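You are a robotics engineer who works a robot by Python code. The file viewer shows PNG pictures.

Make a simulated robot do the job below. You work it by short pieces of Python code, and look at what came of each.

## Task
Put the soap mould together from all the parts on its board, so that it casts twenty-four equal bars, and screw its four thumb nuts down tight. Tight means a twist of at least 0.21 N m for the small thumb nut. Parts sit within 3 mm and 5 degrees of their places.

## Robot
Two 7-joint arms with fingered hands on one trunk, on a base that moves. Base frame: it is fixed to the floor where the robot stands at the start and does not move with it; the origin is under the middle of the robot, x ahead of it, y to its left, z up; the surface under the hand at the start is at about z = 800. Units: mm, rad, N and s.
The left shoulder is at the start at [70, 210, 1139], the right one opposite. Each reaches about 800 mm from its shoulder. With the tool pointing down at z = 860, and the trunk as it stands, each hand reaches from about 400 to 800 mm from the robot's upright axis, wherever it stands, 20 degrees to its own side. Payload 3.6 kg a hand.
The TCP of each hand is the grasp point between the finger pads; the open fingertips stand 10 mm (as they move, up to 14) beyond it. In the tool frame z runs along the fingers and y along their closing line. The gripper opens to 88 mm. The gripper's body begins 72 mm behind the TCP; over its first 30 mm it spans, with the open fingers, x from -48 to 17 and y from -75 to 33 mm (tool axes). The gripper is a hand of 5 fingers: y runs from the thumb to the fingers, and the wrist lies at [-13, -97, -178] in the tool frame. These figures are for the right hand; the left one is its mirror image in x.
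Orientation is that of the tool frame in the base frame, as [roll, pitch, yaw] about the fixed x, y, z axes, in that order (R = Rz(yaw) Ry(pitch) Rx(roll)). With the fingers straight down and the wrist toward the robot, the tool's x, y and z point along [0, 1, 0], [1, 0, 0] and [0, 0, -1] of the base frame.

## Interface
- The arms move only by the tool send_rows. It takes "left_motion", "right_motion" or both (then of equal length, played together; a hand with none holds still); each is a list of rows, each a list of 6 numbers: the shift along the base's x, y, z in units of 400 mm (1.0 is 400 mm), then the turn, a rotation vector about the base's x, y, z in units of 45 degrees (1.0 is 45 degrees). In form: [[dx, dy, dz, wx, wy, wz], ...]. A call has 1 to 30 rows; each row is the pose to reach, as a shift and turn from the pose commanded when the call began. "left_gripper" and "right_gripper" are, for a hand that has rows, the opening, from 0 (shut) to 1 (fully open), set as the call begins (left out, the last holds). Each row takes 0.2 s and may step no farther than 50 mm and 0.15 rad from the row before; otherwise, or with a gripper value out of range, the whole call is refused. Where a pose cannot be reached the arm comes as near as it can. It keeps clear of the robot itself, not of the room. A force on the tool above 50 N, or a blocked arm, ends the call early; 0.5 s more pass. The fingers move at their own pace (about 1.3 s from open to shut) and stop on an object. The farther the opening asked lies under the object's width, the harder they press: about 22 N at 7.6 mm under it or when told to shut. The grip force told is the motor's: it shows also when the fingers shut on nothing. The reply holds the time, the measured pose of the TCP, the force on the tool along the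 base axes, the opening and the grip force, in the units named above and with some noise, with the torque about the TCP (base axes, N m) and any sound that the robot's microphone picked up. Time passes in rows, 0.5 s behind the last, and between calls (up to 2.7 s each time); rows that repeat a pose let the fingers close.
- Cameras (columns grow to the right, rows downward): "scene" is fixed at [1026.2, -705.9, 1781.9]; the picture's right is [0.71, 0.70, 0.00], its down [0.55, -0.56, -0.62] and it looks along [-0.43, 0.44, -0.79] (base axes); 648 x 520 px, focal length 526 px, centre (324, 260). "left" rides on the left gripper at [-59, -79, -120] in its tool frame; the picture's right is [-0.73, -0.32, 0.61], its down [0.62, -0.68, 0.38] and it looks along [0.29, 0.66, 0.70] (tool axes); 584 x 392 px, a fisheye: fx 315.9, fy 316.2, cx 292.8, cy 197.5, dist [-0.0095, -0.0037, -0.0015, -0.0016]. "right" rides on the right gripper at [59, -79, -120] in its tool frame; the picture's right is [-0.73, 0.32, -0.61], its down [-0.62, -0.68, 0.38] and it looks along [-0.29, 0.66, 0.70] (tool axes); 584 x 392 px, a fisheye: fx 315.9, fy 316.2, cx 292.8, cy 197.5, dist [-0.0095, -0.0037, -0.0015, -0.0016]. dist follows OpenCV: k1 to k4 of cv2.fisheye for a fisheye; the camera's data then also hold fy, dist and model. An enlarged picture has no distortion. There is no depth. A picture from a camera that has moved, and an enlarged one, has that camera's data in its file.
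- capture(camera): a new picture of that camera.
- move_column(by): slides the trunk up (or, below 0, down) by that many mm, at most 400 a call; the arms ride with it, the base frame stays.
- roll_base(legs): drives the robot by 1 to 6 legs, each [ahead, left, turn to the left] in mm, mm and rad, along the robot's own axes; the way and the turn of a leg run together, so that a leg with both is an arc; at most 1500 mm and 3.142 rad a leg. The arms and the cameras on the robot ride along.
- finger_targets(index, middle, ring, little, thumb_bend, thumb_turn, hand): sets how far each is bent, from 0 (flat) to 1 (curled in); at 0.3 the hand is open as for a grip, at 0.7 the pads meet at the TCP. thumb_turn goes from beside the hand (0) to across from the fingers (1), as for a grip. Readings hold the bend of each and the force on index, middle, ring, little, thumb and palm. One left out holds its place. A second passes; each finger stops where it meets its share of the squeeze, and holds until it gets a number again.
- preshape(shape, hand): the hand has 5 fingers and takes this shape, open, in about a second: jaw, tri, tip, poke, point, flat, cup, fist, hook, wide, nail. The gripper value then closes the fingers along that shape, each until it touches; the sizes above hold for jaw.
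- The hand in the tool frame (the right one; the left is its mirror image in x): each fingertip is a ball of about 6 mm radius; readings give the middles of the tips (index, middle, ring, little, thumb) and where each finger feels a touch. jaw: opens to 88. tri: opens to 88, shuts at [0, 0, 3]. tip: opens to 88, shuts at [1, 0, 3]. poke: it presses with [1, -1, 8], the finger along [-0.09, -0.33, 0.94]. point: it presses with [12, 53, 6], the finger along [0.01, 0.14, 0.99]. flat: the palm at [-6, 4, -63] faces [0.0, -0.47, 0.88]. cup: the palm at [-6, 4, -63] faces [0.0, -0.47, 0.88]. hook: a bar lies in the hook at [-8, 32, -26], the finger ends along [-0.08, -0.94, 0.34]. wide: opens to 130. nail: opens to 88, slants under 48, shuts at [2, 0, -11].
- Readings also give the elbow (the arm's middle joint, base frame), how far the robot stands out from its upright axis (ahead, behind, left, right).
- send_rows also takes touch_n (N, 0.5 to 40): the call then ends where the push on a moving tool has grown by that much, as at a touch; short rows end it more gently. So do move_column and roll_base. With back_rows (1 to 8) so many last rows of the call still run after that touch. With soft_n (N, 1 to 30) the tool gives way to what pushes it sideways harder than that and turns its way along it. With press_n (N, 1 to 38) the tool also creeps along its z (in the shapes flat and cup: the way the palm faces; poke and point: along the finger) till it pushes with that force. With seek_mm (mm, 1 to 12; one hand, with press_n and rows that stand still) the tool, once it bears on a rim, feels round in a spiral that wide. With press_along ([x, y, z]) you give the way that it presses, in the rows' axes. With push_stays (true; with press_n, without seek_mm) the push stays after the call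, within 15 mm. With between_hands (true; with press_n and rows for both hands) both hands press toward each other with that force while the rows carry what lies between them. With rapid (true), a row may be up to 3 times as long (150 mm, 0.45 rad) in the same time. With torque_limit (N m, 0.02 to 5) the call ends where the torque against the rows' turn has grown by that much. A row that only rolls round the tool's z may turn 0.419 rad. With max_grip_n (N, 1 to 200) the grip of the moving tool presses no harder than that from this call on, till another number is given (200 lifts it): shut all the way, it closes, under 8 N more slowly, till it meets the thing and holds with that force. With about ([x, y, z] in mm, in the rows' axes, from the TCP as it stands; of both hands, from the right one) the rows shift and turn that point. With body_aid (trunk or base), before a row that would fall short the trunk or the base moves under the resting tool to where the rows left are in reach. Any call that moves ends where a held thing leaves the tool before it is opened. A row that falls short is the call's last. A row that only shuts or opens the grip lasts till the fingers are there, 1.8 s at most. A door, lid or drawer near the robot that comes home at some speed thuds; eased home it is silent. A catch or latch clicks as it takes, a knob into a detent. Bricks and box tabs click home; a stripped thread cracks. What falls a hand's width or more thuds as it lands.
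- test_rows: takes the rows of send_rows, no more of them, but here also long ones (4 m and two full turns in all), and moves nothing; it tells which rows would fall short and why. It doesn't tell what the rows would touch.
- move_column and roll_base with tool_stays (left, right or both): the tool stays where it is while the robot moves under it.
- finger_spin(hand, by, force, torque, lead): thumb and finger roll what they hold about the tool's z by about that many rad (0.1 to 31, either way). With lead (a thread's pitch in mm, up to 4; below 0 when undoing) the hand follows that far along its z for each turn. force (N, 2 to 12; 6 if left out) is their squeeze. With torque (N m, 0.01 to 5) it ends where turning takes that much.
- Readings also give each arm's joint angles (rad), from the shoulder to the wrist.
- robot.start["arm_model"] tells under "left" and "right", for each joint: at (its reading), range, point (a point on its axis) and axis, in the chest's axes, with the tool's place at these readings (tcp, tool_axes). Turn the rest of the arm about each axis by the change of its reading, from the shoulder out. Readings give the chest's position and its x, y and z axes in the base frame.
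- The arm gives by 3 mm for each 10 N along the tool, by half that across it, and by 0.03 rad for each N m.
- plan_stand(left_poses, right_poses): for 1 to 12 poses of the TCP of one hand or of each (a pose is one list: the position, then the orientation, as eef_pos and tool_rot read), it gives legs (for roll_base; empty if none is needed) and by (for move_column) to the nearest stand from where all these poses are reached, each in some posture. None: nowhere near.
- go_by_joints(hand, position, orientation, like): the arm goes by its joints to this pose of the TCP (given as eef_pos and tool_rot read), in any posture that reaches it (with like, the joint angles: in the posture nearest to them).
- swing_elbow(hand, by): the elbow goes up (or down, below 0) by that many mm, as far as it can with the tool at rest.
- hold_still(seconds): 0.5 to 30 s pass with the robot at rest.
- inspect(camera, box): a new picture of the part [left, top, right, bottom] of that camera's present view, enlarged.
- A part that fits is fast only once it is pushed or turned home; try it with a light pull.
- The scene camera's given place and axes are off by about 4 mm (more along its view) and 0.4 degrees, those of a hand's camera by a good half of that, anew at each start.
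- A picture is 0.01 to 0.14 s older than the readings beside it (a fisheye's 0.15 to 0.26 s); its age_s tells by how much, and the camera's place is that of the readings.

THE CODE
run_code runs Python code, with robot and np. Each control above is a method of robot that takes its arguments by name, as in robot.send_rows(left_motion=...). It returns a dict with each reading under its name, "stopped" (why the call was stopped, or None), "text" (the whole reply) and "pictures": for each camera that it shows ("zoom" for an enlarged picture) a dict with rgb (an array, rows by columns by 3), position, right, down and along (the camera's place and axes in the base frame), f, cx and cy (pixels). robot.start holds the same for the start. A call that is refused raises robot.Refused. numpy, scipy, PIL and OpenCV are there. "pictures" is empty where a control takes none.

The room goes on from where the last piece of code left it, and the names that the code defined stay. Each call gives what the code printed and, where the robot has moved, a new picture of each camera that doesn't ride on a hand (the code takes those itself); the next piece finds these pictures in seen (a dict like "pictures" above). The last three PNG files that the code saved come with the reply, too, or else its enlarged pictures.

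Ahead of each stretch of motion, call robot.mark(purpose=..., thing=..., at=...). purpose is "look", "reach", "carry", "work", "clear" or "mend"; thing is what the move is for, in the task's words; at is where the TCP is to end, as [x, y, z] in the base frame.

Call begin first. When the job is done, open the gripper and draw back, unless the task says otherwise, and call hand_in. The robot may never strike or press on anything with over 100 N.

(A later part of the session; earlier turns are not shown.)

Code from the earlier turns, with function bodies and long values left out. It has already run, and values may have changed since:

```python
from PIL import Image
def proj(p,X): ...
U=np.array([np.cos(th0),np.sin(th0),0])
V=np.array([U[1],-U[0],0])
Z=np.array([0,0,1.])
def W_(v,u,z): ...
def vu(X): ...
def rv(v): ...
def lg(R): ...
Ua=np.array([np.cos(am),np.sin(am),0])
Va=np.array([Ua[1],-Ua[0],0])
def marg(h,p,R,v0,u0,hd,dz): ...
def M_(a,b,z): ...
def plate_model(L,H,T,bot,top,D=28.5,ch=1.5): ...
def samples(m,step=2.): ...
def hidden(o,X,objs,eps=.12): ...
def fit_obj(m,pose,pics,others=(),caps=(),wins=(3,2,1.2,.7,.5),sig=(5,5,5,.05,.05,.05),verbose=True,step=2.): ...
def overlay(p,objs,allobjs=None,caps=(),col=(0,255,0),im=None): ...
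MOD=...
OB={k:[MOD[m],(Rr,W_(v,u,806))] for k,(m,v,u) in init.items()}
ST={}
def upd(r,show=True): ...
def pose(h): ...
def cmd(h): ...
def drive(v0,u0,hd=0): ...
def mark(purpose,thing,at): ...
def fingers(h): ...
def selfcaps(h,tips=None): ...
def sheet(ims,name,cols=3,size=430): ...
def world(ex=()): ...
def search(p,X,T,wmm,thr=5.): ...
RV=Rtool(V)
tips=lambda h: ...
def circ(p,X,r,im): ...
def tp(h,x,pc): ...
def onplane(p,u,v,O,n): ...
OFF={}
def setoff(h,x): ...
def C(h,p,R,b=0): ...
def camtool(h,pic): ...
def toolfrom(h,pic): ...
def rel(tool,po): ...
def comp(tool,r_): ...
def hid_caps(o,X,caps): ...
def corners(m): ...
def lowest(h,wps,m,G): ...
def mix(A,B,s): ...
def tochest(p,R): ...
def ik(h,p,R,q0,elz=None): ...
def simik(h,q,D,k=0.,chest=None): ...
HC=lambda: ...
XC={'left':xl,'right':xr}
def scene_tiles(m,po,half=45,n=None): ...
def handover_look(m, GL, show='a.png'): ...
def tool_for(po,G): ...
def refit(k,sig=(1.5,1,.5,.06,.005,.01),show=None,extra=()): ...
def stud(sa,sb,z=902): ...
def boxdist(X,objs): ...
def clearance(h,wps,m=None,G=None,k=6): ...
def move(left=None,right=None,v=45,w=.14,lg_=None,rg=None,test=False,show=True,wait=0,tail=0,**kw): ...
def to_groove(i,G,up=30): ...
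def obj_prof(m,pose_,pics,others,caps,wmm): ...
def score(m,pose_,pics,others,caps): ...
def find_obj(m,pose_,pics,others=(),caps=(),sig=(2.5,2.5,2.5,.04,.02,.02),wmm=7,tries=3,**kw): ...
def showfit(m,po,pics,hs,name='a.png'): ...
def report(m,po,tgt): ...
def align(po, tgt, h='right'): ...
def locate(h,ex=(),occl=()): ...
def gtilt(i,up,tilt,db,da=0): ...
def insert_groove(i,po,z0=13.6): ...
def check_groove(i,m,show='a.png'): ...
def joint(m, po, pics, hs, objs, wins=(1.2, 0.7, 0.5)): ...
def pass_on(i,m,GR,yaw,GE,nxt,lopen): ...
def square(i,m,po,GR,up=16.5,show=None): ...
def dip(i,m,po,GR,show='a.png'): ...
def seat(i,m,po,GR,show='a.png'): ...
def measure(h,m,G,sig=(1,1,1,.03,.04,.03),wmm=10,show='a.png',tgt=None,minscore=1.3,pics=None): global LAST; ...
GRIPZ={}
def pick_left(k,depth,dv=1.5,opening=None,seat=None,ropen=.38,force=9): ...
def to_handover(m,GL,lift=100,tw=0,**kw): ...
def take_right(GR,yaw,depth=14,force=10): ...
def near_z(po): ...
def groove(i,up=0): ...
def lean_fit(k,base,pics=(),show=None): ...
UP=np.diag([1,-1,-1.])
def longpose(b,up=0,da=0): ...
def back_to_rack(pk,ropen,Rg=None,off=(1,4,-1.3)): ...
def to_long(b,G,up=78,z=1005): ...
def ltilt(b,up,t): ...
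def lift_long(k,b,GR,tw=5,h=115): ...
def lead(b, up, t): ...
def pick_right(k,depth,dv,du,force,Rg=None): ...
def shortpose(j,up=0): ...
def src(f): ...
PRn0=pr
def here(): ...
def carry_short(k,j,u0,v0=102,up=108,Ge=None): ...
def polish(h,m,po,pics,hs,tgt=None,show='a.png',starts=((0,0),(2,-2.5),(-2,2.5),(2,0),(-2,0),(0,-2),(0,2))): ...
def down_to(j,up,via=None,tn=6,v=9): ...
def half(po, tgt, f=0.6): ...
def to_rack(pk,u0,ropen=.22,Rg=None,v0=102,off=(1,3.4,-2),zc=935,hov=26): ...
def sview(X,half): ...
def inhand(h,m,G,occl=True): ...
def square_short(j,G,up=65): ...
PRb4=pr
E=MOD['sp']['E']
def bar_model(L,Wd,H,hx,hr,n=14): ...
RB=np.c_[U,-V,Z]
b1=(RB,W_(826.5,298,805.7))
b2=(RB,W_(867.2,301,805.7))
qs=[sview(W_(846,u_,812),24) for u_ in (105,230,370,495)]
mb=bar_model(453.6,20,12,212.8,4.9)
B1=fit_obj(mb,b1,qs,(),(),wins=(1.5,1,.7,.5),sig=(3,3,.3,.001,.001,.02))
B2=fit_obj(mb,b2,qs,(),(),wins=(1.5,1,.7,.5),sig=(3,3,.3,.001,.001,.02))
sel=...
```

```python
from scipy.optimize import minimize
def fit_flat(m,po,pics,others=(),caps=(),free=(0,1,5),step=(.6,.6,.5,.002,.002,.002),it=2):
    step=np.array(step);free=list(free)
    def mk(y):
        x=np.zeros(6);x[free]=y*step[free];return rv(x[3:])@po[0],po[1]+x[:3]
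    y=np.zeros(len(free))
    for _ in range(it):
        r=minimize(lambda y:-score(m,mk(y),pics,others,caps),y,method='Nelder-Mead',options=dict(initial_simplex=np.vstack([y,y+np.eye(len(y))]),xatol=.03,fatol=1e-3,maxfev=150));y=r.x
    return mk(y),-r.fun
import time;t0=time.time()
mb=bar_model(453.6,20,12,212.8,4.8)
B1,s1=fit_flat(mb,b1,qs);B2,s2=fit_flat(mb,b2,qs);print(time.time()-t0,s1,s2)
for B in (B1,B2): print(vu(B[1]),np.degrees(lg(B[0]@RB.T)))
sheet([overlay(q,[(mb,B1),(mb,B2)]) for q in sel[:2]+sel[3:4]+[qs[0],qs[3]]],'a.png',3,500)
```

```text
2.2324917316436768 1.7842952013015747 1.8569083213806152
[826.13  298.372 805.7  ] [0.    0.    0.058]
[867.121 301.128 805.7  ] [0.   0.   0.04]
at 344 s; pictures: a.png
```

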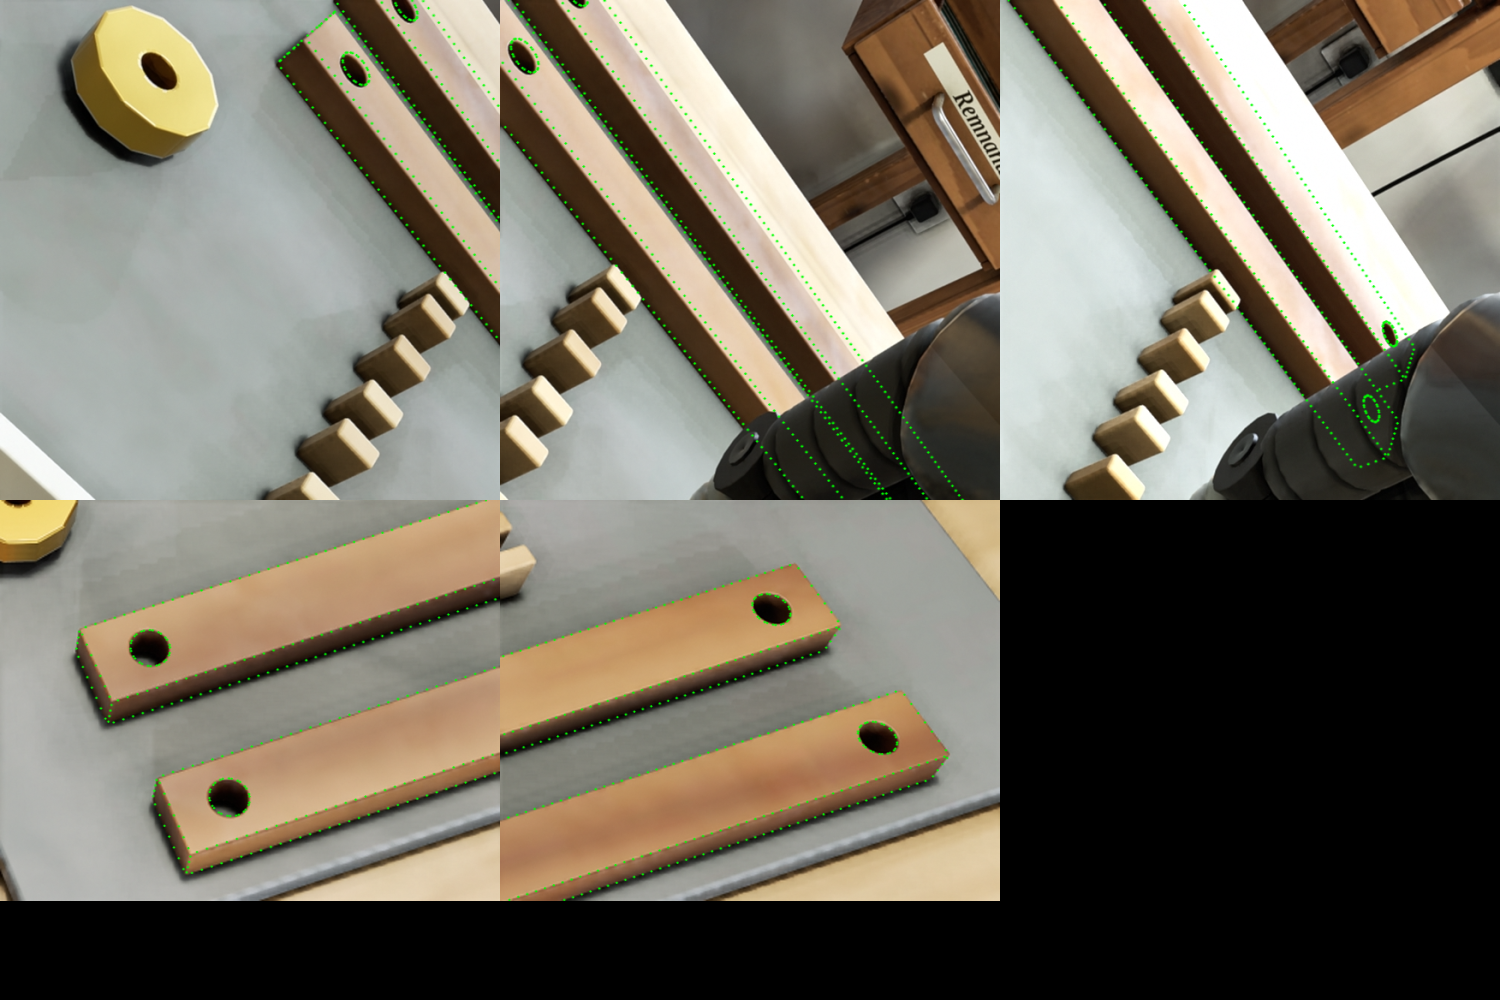

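```python
MOD['bar']=mb;OB['bar1']=[mb,B1];OB['bar2']=[mb,B2]
RVb=rv([0,0,np.radians(5)])@RV
RBM=np.c_[Ua,-Va,Z]
def barpose(sb,up=0): return RBM,M_(.1,97.3*sb,878.2+up)
def mg(p,R,us,v0=102,dz=0): return [(u0,round(float(marg('right',p,R,v0,u0,0,dz)[0]),2),int(marg('right',p,R,v0,u0,0,dz)[1])) for u0 in us]
print('pick2',mg(B2[1]+Z*11,RVb,(220,250,280,310,350)),mg(B2[1]+Z*130,RVb,(220,250,280,310,350)))
print('pick1',mg(B1[1]+Z*11,RVb,(130,160,190,220,250)),mg(B1[1]+Z*130,RVb,(130,160,190,220,250)))
for sb in (1,-1): print('place',sb,mg(barpose(sb)[1]+Z*11,RVb,(0,50,100,130,160,190)),mg(barpose(sb)[1]+Z*70,RVb,(0,50,100,130,160,190)))
print(vu(stud(1,1)),vu(stud(1,-1)),vu(stud(-1,1)),vu(stud(-1,-1)))
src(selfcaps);print(selfcaps('right')[:0])
p,R=pose('right')
for c in selfcaps('right'): print(R.T@(c[0]-p),R.T@(c[1]-p),c[2])
```

```text
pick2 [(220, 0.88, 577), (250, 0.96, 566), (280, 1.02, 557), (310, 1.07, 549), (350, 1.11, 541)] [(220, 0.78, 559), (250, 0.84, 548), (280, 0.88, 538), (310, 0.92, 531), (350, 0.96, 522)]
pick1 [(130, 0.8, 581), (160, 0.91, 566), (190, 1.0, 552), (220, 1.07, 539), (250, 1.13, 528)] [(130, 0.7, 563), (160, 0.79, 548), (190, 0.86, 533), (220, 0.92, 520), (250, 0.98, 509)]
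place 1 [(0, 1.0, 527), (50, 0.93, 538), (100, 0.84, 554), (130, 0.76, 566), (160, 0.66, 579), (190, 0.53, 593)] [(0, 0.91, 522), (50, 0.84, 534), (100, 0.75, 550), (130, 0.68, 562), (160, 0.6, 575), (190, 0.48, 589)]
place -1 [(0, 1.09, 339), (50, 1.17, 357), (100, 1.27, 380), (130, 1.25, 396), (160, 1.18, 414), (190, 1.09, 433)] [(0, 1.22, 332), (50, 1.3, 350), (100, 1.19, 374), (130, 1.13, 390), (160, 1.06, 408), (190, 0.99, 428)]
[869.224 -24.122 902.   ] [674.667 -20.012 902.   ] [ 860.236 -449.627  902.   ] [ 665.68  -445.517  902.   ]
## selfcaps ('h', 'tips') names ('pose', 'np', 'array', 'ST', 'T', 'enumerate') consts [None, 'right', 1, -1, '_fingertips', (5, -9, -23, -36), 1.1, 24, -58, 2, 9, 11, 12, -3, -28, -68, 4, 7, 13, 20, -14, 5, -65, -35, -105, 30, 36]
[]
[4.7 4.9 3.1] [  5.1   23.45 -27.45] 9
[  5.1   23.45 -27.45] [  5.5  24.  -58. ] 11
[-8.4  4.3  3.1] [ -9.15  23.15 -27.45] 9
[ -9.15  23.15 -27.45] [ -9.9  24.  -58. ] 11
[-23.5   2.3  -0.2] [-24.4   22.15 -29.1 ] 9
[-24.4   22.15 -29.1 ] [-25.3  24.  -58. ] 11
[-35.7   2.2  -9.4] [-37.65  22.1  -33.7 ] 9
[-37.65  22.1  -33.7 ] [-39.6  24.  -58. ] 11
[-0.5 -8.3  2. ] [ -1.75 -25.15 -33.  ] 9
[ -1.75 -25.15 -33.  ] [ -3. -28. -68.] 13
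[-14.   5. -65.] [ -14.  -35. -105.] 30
at 344 s; pictures: none, as the robot has not moved
```

```python
def to_hover(pk,u0,Rg,r1,r2,v0=102,off=(0,1.5,-2),zc=935,hov=26,up_first=True):
    p,R=cmd('right');h=here();hv=pk-np.array(off)
    if u0 is None:
        w=[(np.r_[p[:2],zc],R,30),(np.r_[hv[:2],zc-5],Rg,45),(hv+Z*hov,Rg)];print(clearance('right',w,k=10));assert move(right=w,test=True)
        r=move(right=w,rg=r1,wait=2,tail=1)
    else:
        pre=np.r_[(hv+U*(h[1]-u0)+V*(h[0]-v0))[:2],zc]
        w=[(np.r_[p[:2],zc+5],R,35),(pre,Rg)];print(clearance('right',w,k=10));assert move(right=w,test=True)
        r=move(right=w,rg=r1,wait=2,show=False);print(r['stopped'],ST['right_joint angles'])
        if r['stopped']: raise RuntimeError('stopped')
        drive(v0,u0)
        r=move(right=[(hv+Z*hov,Rg)],v=25,tail=1,rg=r2)
    fingers('right');return locate('right')
pk=B2[1]+Z*11.3+U*1.5+V*1.5
mark('reach','clamp bar',pk)
TR,pr=to_hover(pk,262,RVb,.22,.31)
sheet([overlay(q,world(),world(),'auto') for q in pr[3:]],'a.png',3,480)
```

```text
[0, 0, 6, 15, 24, 39, 47, 51, 38, 29, 37]
15 rows: ['every row is in reach']
None [1.742, 0.623, -2.115, 1.094, 1.323, -0.836, 1.065]
t 353.1 stop None
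 l vu [ 331.079  717.783 1060.1  ] F [-0.3, 1.2, 0.4] T [0.0, 0.05, -0.01] w 33.0 g 0.1
 r vu [868.461 302.057 931.8  ] F [-0.2, -0.6, 0.0] T [0.02, -0.02, -0.02] w 20.9 g 0.1
[212.8, 194.0, -0.001] [102.991 268.91    0.   ]
t 354.8 stop None
 l vu [ 331.257  718.32  1059.8  ] F [0.3, 0.3, 0.4] T [0.02, -0.04, 0.01] w 33.0 g 0.0
 r vu [868.37  302.683 846.9  ] F [0.2, 0.4, -0.1] T [0.01, 0.01, 0.03] w 28.3 g 0.0
right [[5.2, 19.9, 3.1], [-9.1, 20.4, 3.3], [-23.1, 20.0, -0.5], [-35.1, 20.9, -10.4], [-0.6, -20.3, 1.8]] [0.0, 0.0, 0.0, 0.0, 0.1, 0.0] [0.58, 0.58, 0.58, 0.58, 0.57, 1.0]
cam n 985 med 0.07 [2.17, 1.44, -0.38] [0.29, 0.53, 0.25]
right true vu [868.853 305.602 843.906] off [ 1.743  2.392 -2.994] [0.239 0.518 0.266]
at 355 s; pictures: scene, a.png
```

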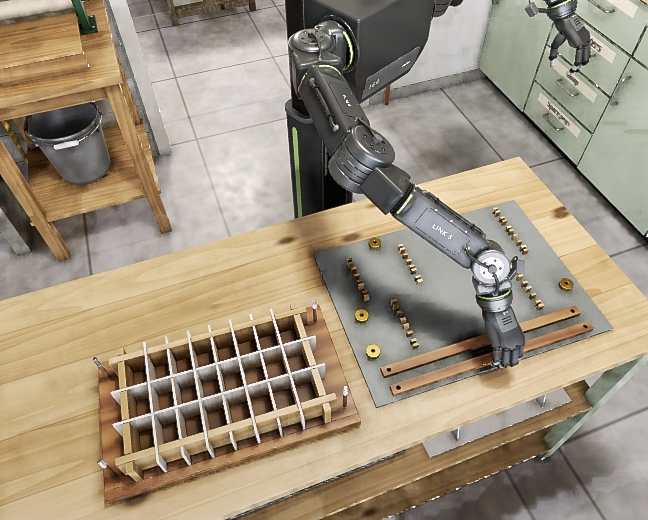

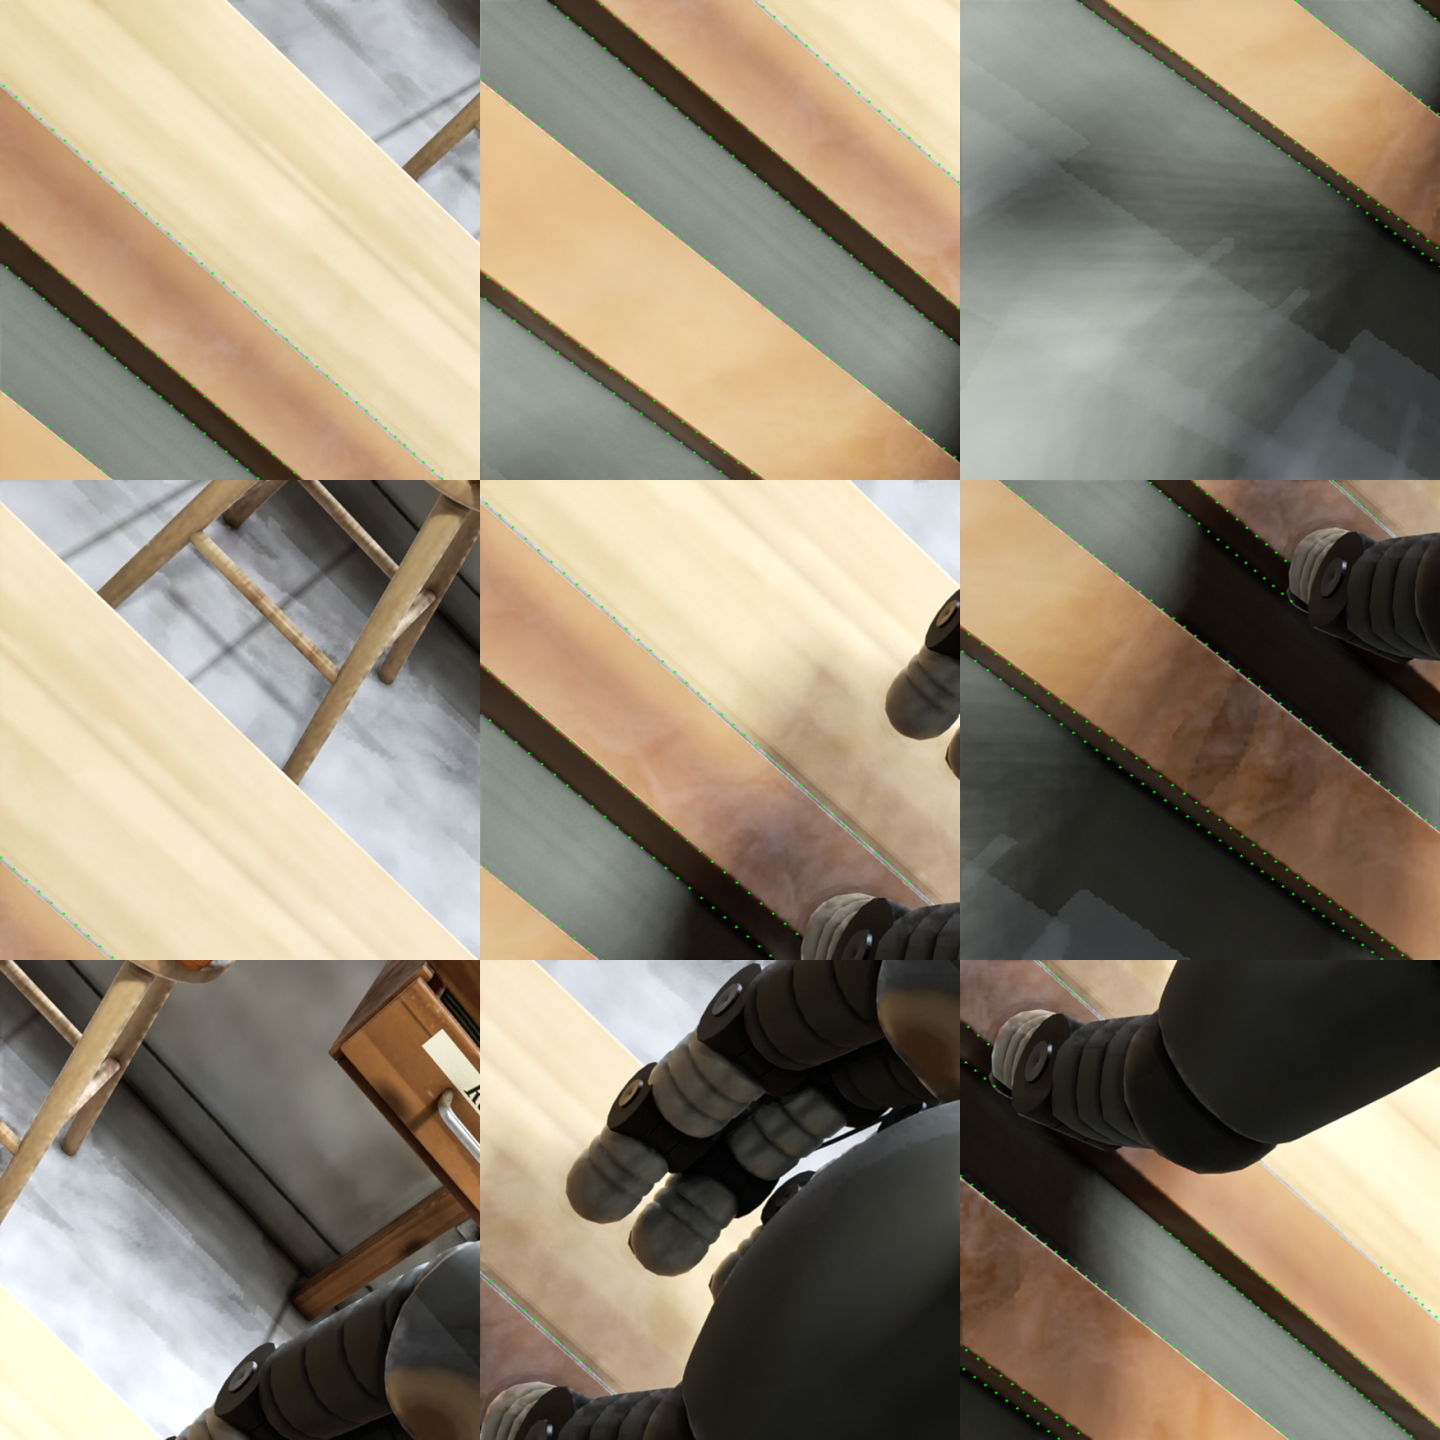

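```python
r=move(right=[C('right',pk+Z*15,RVb,5),C('right',pk,RVb)],v=7,show=False,touch_n=5);print(r['stopped'],ST['right_force'],ST['right_finger forces'],vu(pose('right')[0]))
if not r['stopped']:
    r=upd(robot.send_rows(right_motion=[[0]*6]*2,right_gripper=.17,max_grip_n=10));fingers('right')
qs=[sview(W_(846,u_,812),24) for u_ in (105,230,370,495)]
B2n,s2=fit_flat(mb,B2,qs,[(mb,B1)],'auto');B1n,s1=fit_flat(mb,B1,qs,[(mb,B2)],'auto')
for B in (B1n,B2n): print(vu(B[1]),np.degrees(lg(B[0]@RB.T)))
q=sview(W_(860,300,830),24)
sheet([overlay(q,[(mb,B1n),(mb,B2n)],None,'auto') for q in [qs[0],q,qs[3]]],'a.png',3,520)
```

```text
None [1.3, 0.0, 0.5] [0.0, 0.0, 0.1, 0.0, 0.2, 0.1] [868.067 298.165 818.9  ]
t 358.0 stop None
 l vu [ 331.302  718.231 1059.8  ] F [0.4, 0.5, 0.0] T [0.01, 0.02, 0.01] w 33.0 g 0.0
 r vu [868.022 298.255 818.9  ] F [-0.3, 0.1, 0.2] T [-0.02, 0.04, 0.03] w 19.6 g 10.9
right [[4.6, 15.2, 3.4], [-8.7, 14.1, 1.9], [-22.4, 12.4, 0.6], [-36.8, 12.2, -10.2], [0.0, -13.6, 1.7]] [4.6, 1.3, 1.5, 0.0, 7.3, 0.1] [0.63, 0.63, 0.64, 0.66, 0.61, 1.0]
[826.096 298.401 805.7  ] [0.    0.    0.067]
[869.258 301.534 805.7  ] [ 0.     0.    -0.063]
at 358 s; pictures: scene, a.png
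```

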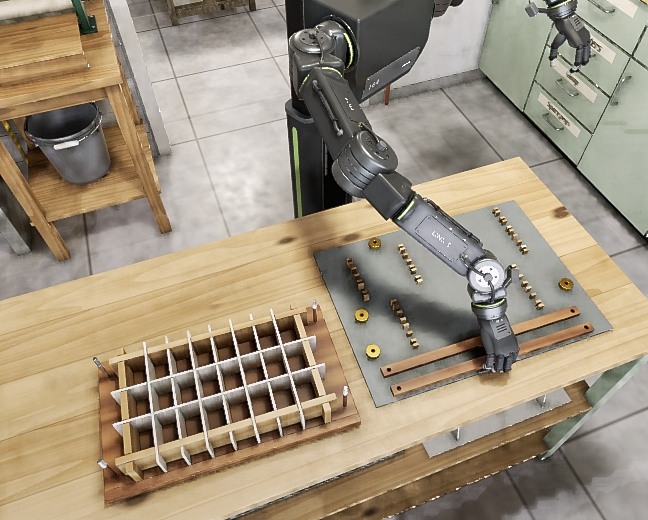

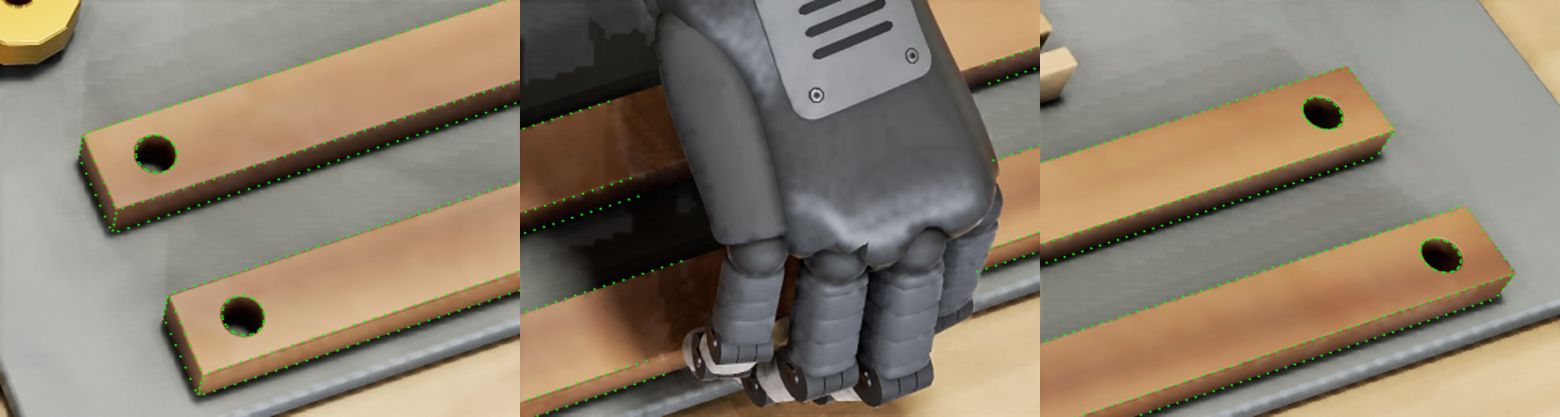

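```python
OB['bar1'][1]=B1n;OB['bar2'][1]=B2n
TR,pr=locate('right');G=rel(TR,B2n);print(G[1],np.degrees(lg(G[0]@UP)))
OB.pop('bar2')
mark('carry','clamp bar onto its studs',tool_for(barpose(1),G)[0])
p,R=cmd('right')
r=move(right=[(p+Z*10,R,4),(p+Z*120,R)],v=22,tail=1);fingers('right')
TR,po,G,pr,hs=measure('right',mb,G,sig=(1,1,1,.03,.04,.04))
print(vu(po[1]),np.degrees(lg(po[0]@RB.T)))
```

```text
numpy/_core/fromnumeric.py:3860: RuntimeWarning: Mean of empty slice.
  return _methods._mean(a, axis=axis, dtype=dtype,
numpy/_core/_methods.py:144: RuntimeWarning: invalid value encountered in scalar divide
  ret = ret.dtype.type(ret / rcount)
cam n 0 med nan [0.0, 0.0, 0.0] [-0.0, -0.0, -0.0]
right true vu [869.38  299.808 818.521] off [ 1.154 -0.469 -1.473] [-0.366 -0.057  0.015]
[ 1.807 -0.148 12.809] [0.773 0.316 4.813]
t 360.2 stop None
 l vu [ 331.391  718.276 1059.8  ] F [0.6, -0.7, -0.9] T [0.03, 0.01, 0.01] w 33.0 g 0.1
 r vu [868.916 298.256 937.4  ] F [-0.1, -0.1, -1.6] T [0.03, 0.02, 0.01] w 18.2 g 10.2
right [[5.1, 13.8, 2.9], [-8.9, 13.5, 3.0], [-23.3, 12.3, 0.1], [-36.8, 12.2, -10.2], [0.1, -14.2, 1.7]] [4.3, 1.7, 1.2, 0.1, 7.3, 0.1] [0.63, 0.63, 0.65, 0.66, 0.62, 1.0]
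cam n 677 med 0.03 [-2.9, 3.12, -1.58] [-0.55, -0.69, 0.22]
scores [2.63, 2.63] fit n 1229 med 0.07 d [-0.0, -0.01, 0.0] [-0.0, 0.0, 0.0]
joint [-2.723 -3.66   0.344] [ 0.18   0.436 -0.272] score 2.07 3.73 | tool vu [865.935 297.325 938.087] off [-3.082  0.507  0.687] | in hand [ 3.634  2.414 12.68 ] [1.39  0.004 6.014]
[868.424 301.186 925.489] [-0.115 -0.435 -0.98 ]
at 360 s; pictures: scene, a.png
```

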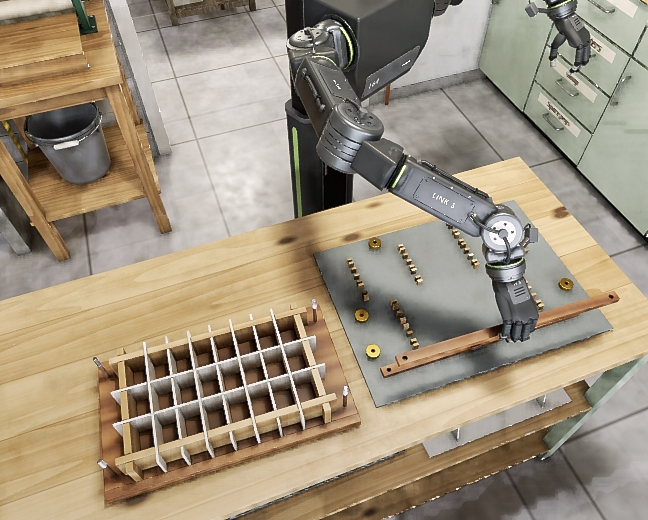

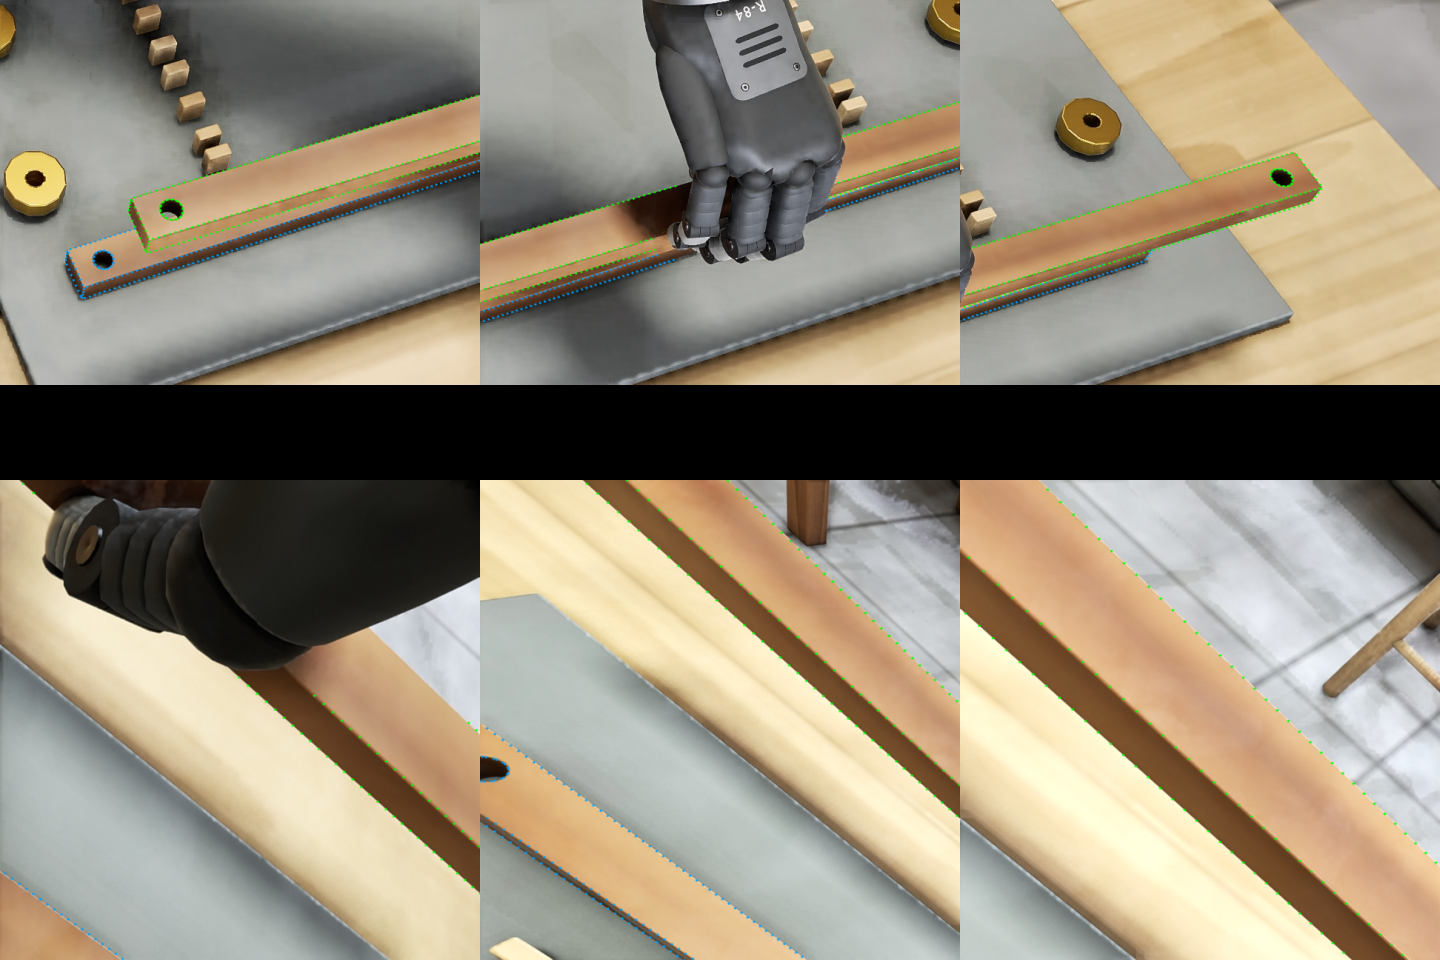

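```python
G=(G[0],np.array([2.,0,12.7]))
OFF['right']=(np.array([0,-1,-2.5]),np.eye(3));XC['right']=np.array([0,0,-2.,0,0,0])
def holes(po,sb,up):
    t=barpose(sb,up);e=[np.array([Ua,Va,Z])@(po[1]+po[0][:,0]*x-t[1]-t[0][:,0]*x) for x in (212.8,-212.8)]
    print('holes off (a,b,z): left',e[0],'right',e[1],'roll %.2f'%np.degrees(lg(po[0]@t[0].T)@Ua));return e
u0=110;h=here();pt,Rt,_=C('right',*tool_for(barpose(1,46),G));pre=pt+U*(h[1]-u0)+V*(h[0]-102)
assert move(right=[(pre,Rt)],test=True)
r=move(right=[(pre,Rt)],v=36,show=False);print(r['stopped'],ST['right_joint angles']);fingers('right')
drive(102,u0)
TR,po,G_,pr,hs=measure('right',mb,G,sig=(1,1,1,.03,.02,.03));holes(po,1,46)
```

```text
11 rows: ['every row is in reach']
None [1.73, 1.351, -1.97, 1.033, 1.677, -0.71, 0.079]
right [[5.1, 13.8, 2.9], [-8.7, 13.5, 1.8], [-23.3, 12.3, 0.1], [-36.8, 12.2, -10.2], [0.1, -15.1, 2.0]] [4.1, 1.7, 1.4, 0.0, 7.2, 0.1] [0.63, 0.64, 0.65, 0.66, 0.62, 1.0]
t 365.9 stop None
 l vu [ 331.426  557.905 1061.2  ] F [-0.5, 0.3, -0.4] T [-0.02, -0.02, -0.01] w 33.0 g 0.1
 r vu [ 864.403 -238.903  939.9  ] F [-0.5, -0.2, -0.9] T [0.05, 0.0, 0.02] w 19.0 g 10.1
[139.3, 53.9, 0.001] [100.249 110.724   0.   ]
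cam n 3132 med 0.10 [1.38, 3.12, -1.07] [-0.27, -0.09, 0.19]
scores [2.51, 2.51] fit n 1044 med 0.07 d [0.01, 0.01, -0.0] [-0.01, -0.03, -0.0]
joint [-0.054  0.005  0.008] [ 0.058 -0.014 -0.005] score 1.77 3.44 | tool vu [ 864.739 -235.567  938.671] off [ 1.798  2.83  -1.229] | in hand [ 2.455  1.122 10.591] [ 0.404 -0.801  5.766]
holes off (a,b,z): left [3.862 1.378 1.221] right [3.896 0.895 6.603] roll -1.18
at 366 s; pictures: scene, a.png
```

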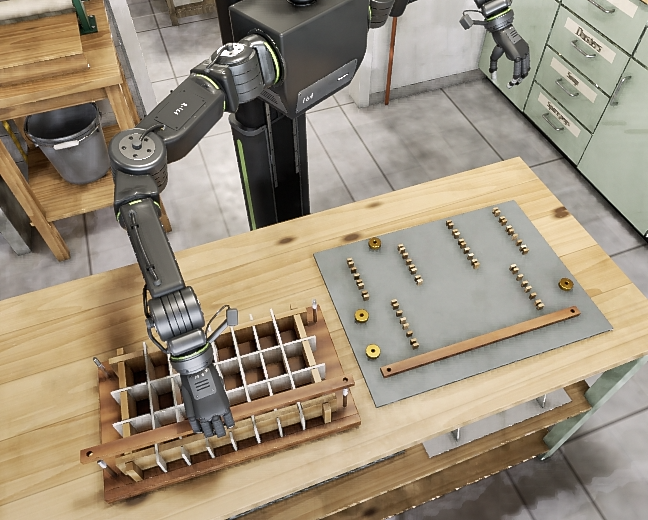

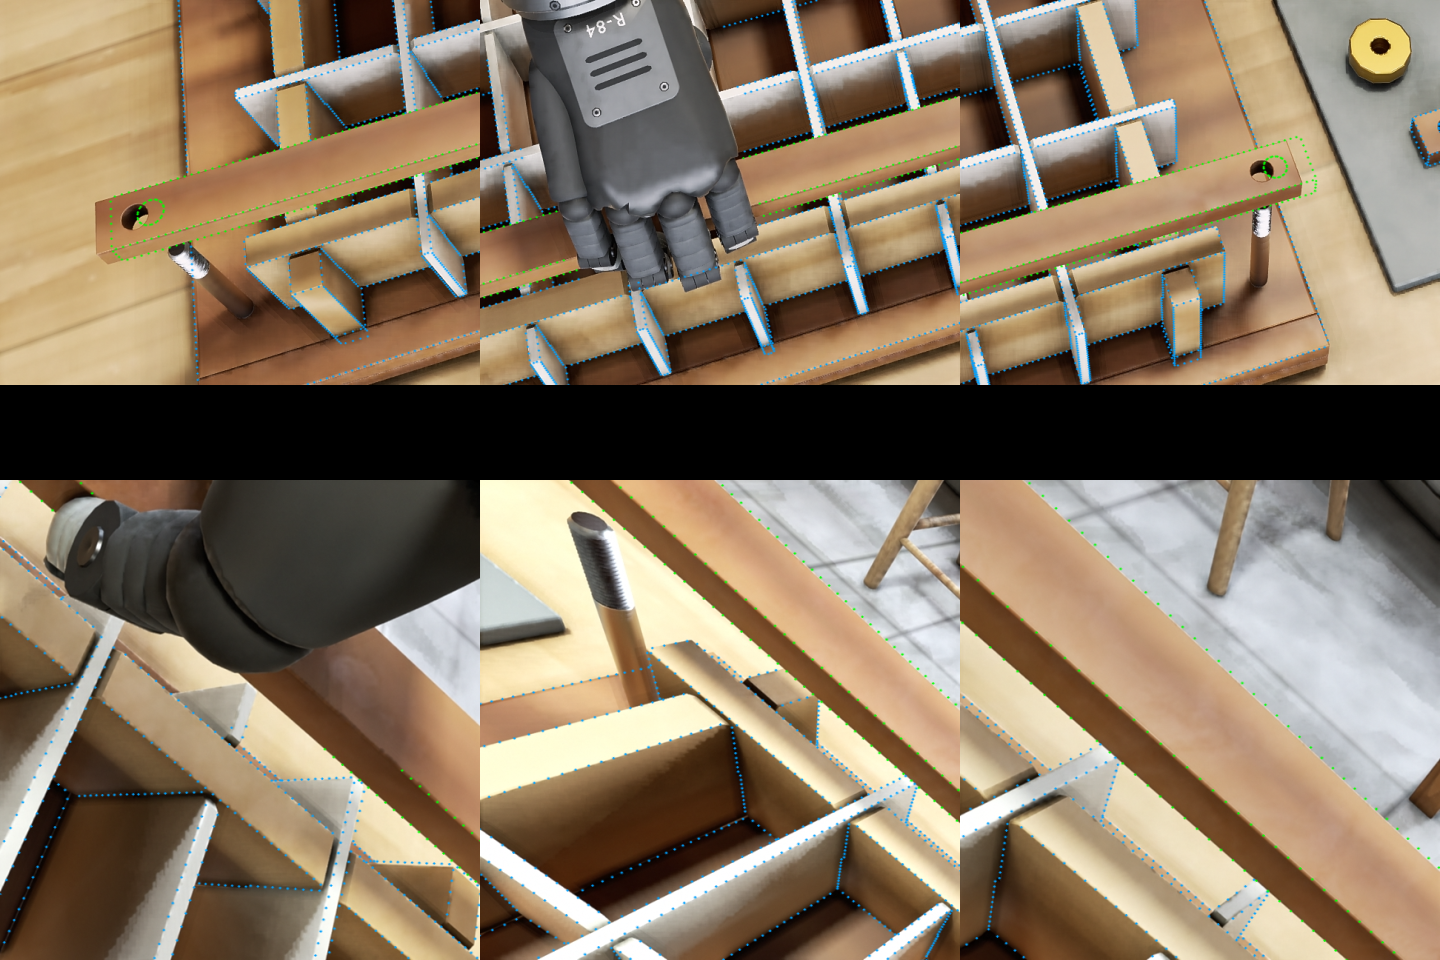

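```python
def stud_model():
    E=[]
    for r_,z in ((3.0,0),):
        for i in range(10):
            a0,a1=2*np.pi*i/10,2*np.pi*(i+1)/10;E.append([[r_*np.cos(a0),r_*np.sin(a0),z],[r_*np.cos(a1),r_*np.sin(a1),z]])
    return dict(E=np.array(E,float),B=np.array([[[-2.,-2,-80],[2,2,-1]]]),L=8,H=1,T=8)
MST=stud_model()
def bar_fit(po,pr,sb,up,show='a.png'):
    ends=[sview(po[1]+po[0]@np.array([x,0,0]),18) for x in (-205,205)];hs=scene_tiles(mb,po)
    sc=[(score(mb,(po[0],po[1]+po[0][:,0]*dx),ends,world(),'auto'),dx) for dx in np.arange(-8,8.1,.5)];dx=max(sc)[1]
    po=(po[0],po[1]+po[0][:,0]*dx)
    po=fit_obj(mb,po,list(pr)+hs+ends,world(),'auto',wins=(1.5,1,.7,.5),verbose=False)
    G=rel(toolfrom('right',pr[0]),po)
    print('dx',dx,'scores %.2f %.2f %.2f'%tuple(score(mb,po,x,world(),'auto') for x in (pr,hs,ends)),'in hand',G[1],np.degrees(lg(G[0]@UP)));holes(po,sb,up)
    st=[(MST,(np.eye(3),stud(sa,sb))) for sa in (1,-1)]
    if show:
        sel=sorted(pr,key=lambda q:-(np.abs(proj(q,np.array([po[1]+po[0][:,0]*x for x in np.linspace(100,226,20)]))-292)<292).all(1).sum())[:2]
        sheet([overlay(q,st,None,'auto',(255,0,0),im=overlay(q,[(mb,po)],world()+[(mb,po)],'auto')) for q in ends+sel],show,2,640)
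    return po,G
po,G_=bar_fit(po,pr,1,46)
```

```text
dx -5.5 scores 3.46 2.25 1.95 in hand [-3.164  0.443 10.571] [ 0.877 -0.764  5.765]
holes off (a,b,z): left [-1.796  1.246  1.277] right [-1.763  0.796  6.563] roll -0.70
at 366 s; pictures: a.png
```

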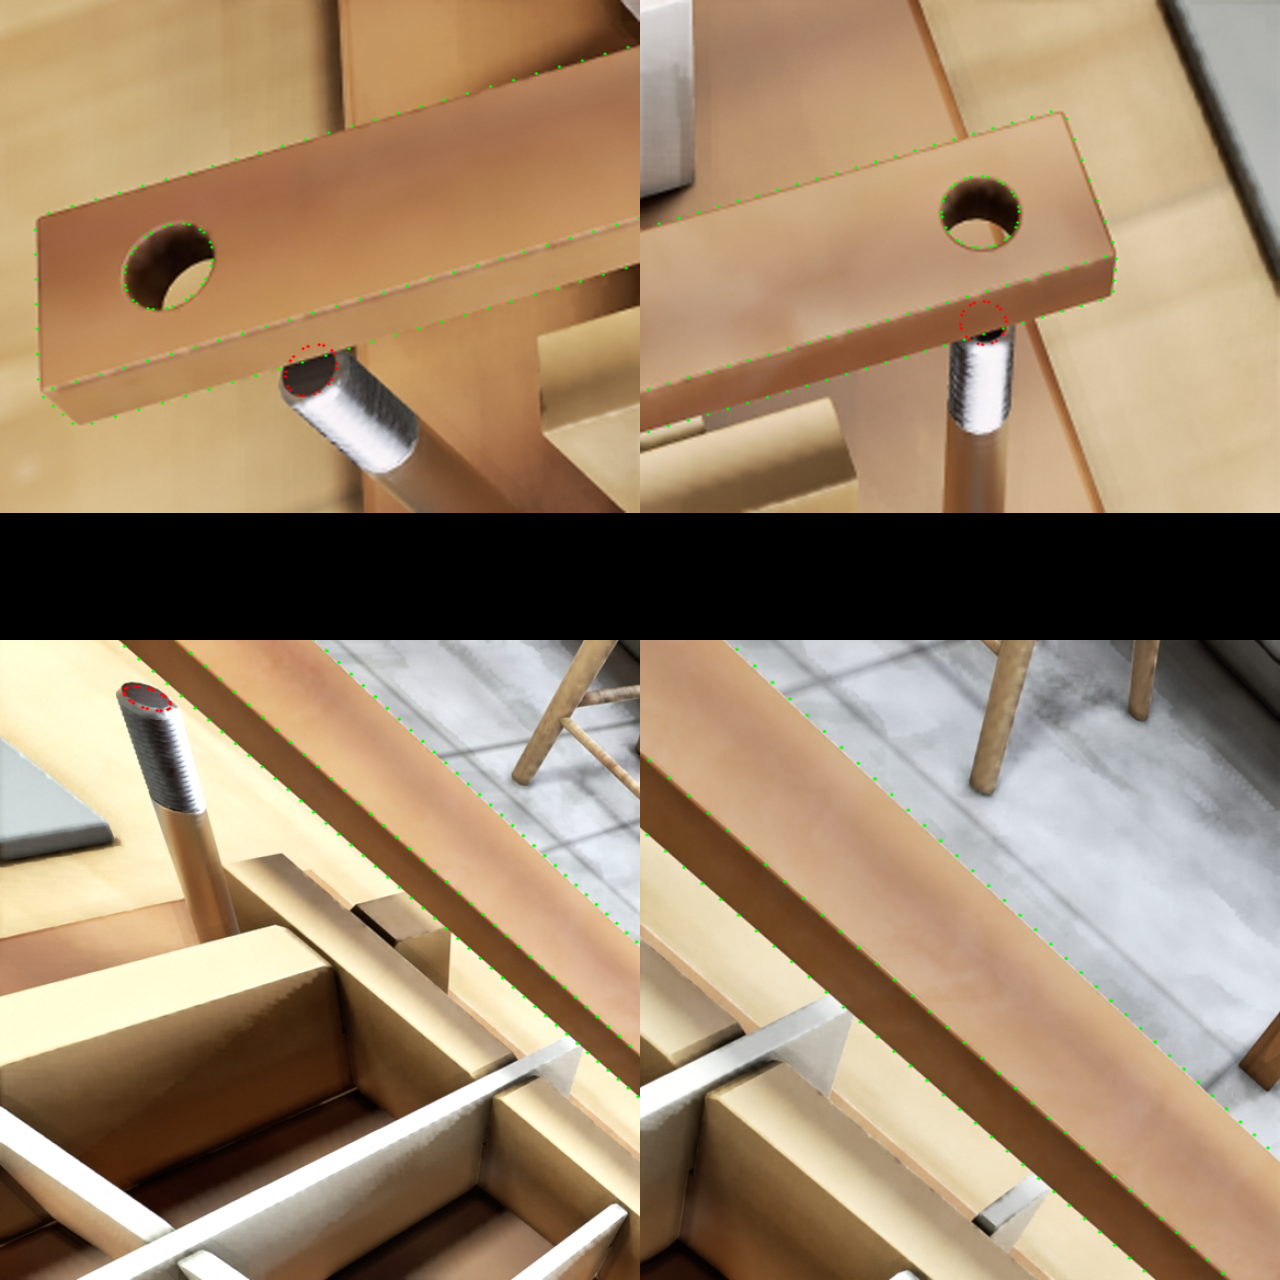

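```python
w=align(po,barpose(1,29))
r=move(right=[w],v=9,tail=2,show=False,touch_n=3);print(r['stopped'],ST['right_force'])
def bar_measure(G,sb,up):
    try: TR,po,G_,pr,hs=measure('right',mb,G,sig=(1,1,1,.03,.02,.03),show=None)
    except RuntimeError: TR,po,G_,pr,hs=LAST
    po,G_=bar_fit(po,pr,sb,up);return po,G_,pr
po,G,pr=bar_measure(G,1,29)
```

```text
None [-0.1, -0.5, -0.5]
cam n 2559 med 0.10 [-0.45, 0.37, -2.18] [-0.28, -0.35, 0.2]
scores [2.41, 2.41] fit n 1142 med 0.10 d [0.0, 0.03, -0.02] [0.02, 0.02, -0.0]
joint [-0.129  0.027 -0.035] [-0.056  0.072 -0.019] score 2.13 2.68 | tool vu [ 864.129 -235.283  918.385] off [ 1.4    1.483 -0.645] | in hand [ 0.094  0.262 10.513] [ 1.373 -0.177  5.433]
dx 0.0 scores 2.76 2.13 2.01 in hand [ 0.011  0.331 10.59 ] [ 1.18  -0.162  5.447]
holes off (a,b,z): left [ 1.757 -1.082  2.75 ] right [ 1.783  0.938 -1.538] roll -0.10
at 368 s; pictures: scene, a.png
```

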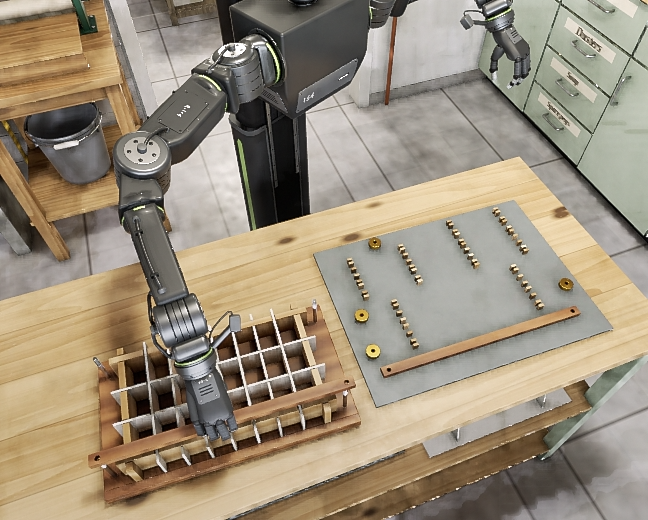

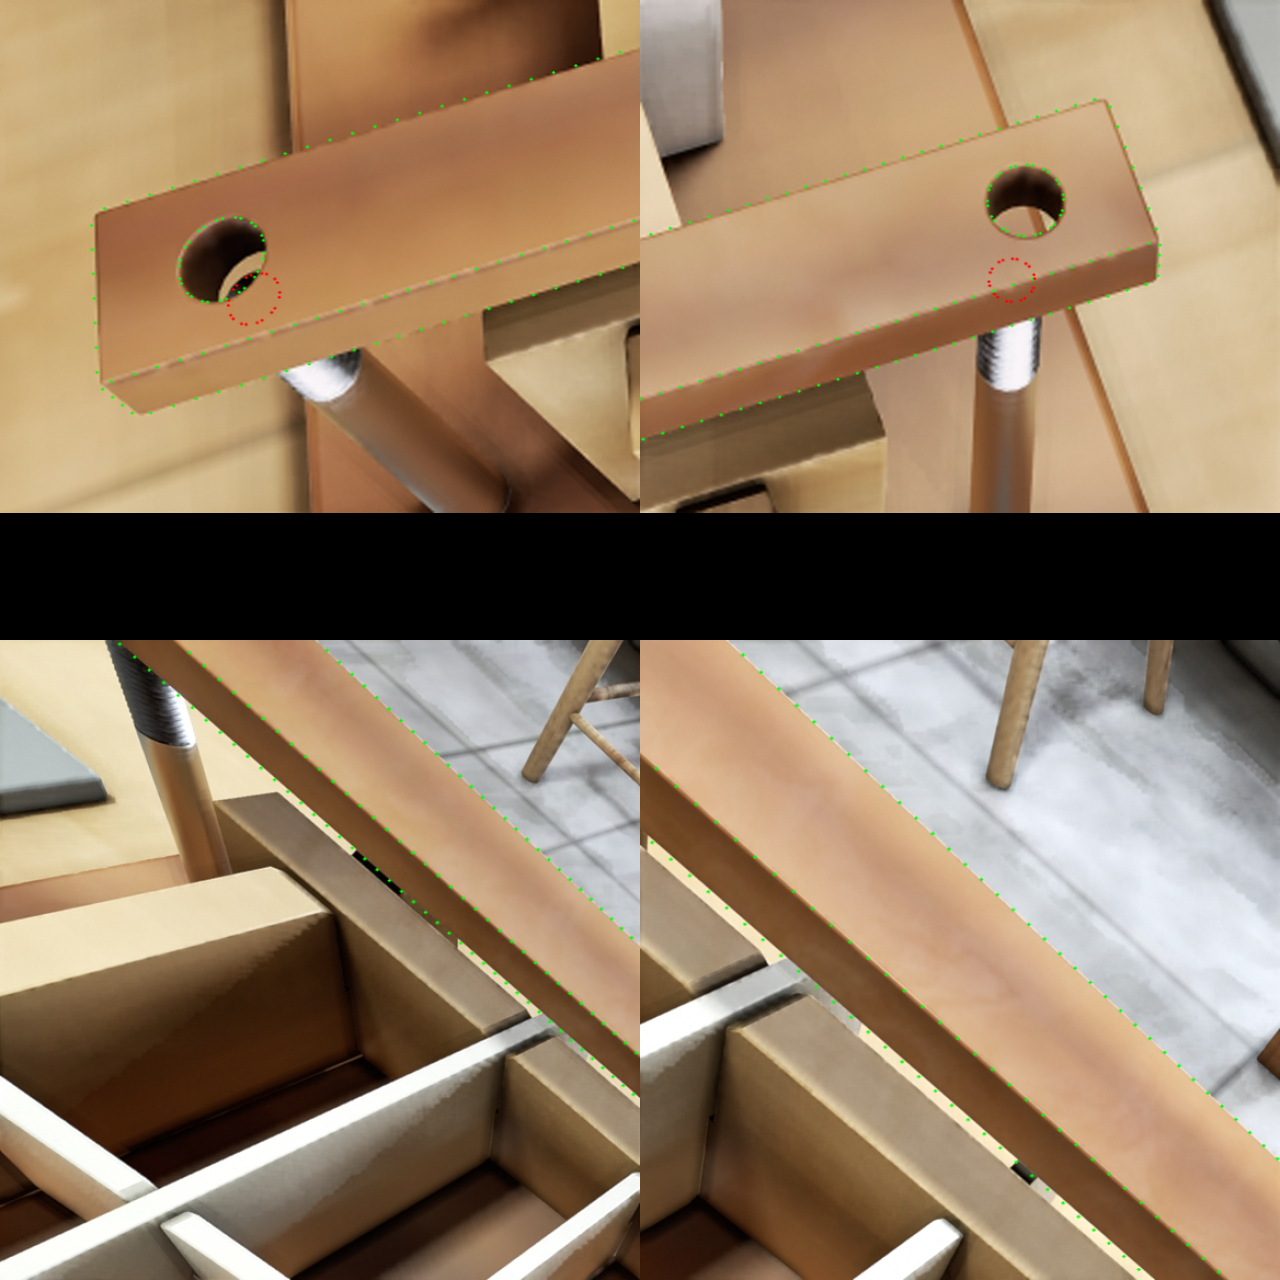

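```python
ends=[sview(po[1]+po[0]@np.array([x,0,0]),18) for x in (-205,205)];hs=scene_tiles(mb,po)
for H_ in (9,10,10.5,11,11.5,12):
    m2=bar_model(453.6,20,H_,212.8,4.8);p2=(po[0],po[1]+Z*(12-H_))
    p2=fit_obj(m2,p2,list(pr)+hs+ends,world(),'auto',wins=(1.5,1,.7,.5),verbose=False)
    print(H_,['%.2f'%score(m2,p2,x,world(),'auto') for x in (pr,hs,ends)],rel(toolfrom('right',pr[0]),p2)[1]);holes(p2,1,29)
```

```text
9 ['1.36', '1.58', '1.51'] [0.014 0.457 7.728]
holes off (a,b,z): left [ 1.732 -1.018  5.665] right [1.759 0.998 1.276] roll -0.42
10 ['1.89', '1.92', '1.80'] [-0.042  0.499  8.844]
holes off (a,b,z): left [ 1.693 -0.851  4.747] right [ 1.724  0.975 -0.037] roll -0.85
10.5 ['2.59', '2.12', '1.99'] [-0.049  0.485  9.452]
holes off (a,b,z): left [ 1.694 -0.849  4.137] right [ 1.725  0.974 -0.644] roll -0.99
11 ['3.14', '2.19', '2.07'] [0.016 0.477 9.819]
holes off (a,b,z): left [ 1.766 -0.983  3.495] right [ 1.792  1.093 -0.734] roll -0.65
11.5 ['3.25', '2.20', '2.05'] [ 0.037  0.481 10.101]
holes off (a,b,z): left [ 1.791 -0.986  3.155] right [ 1.816  1.114 -0.956] roll -0.54
12 ['2.76', '2.14', '2.01'] [ 0.012  0.331 10.59 ]
holes off (a,b,z): left [ 1.757 -1.082  2.75 ] right [ 1.784  0.938 -1.538] roll -0.10
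at 368 s; pictures: 2089_zoom.png, 2090_zoom.png, 2091_zoom.png
```

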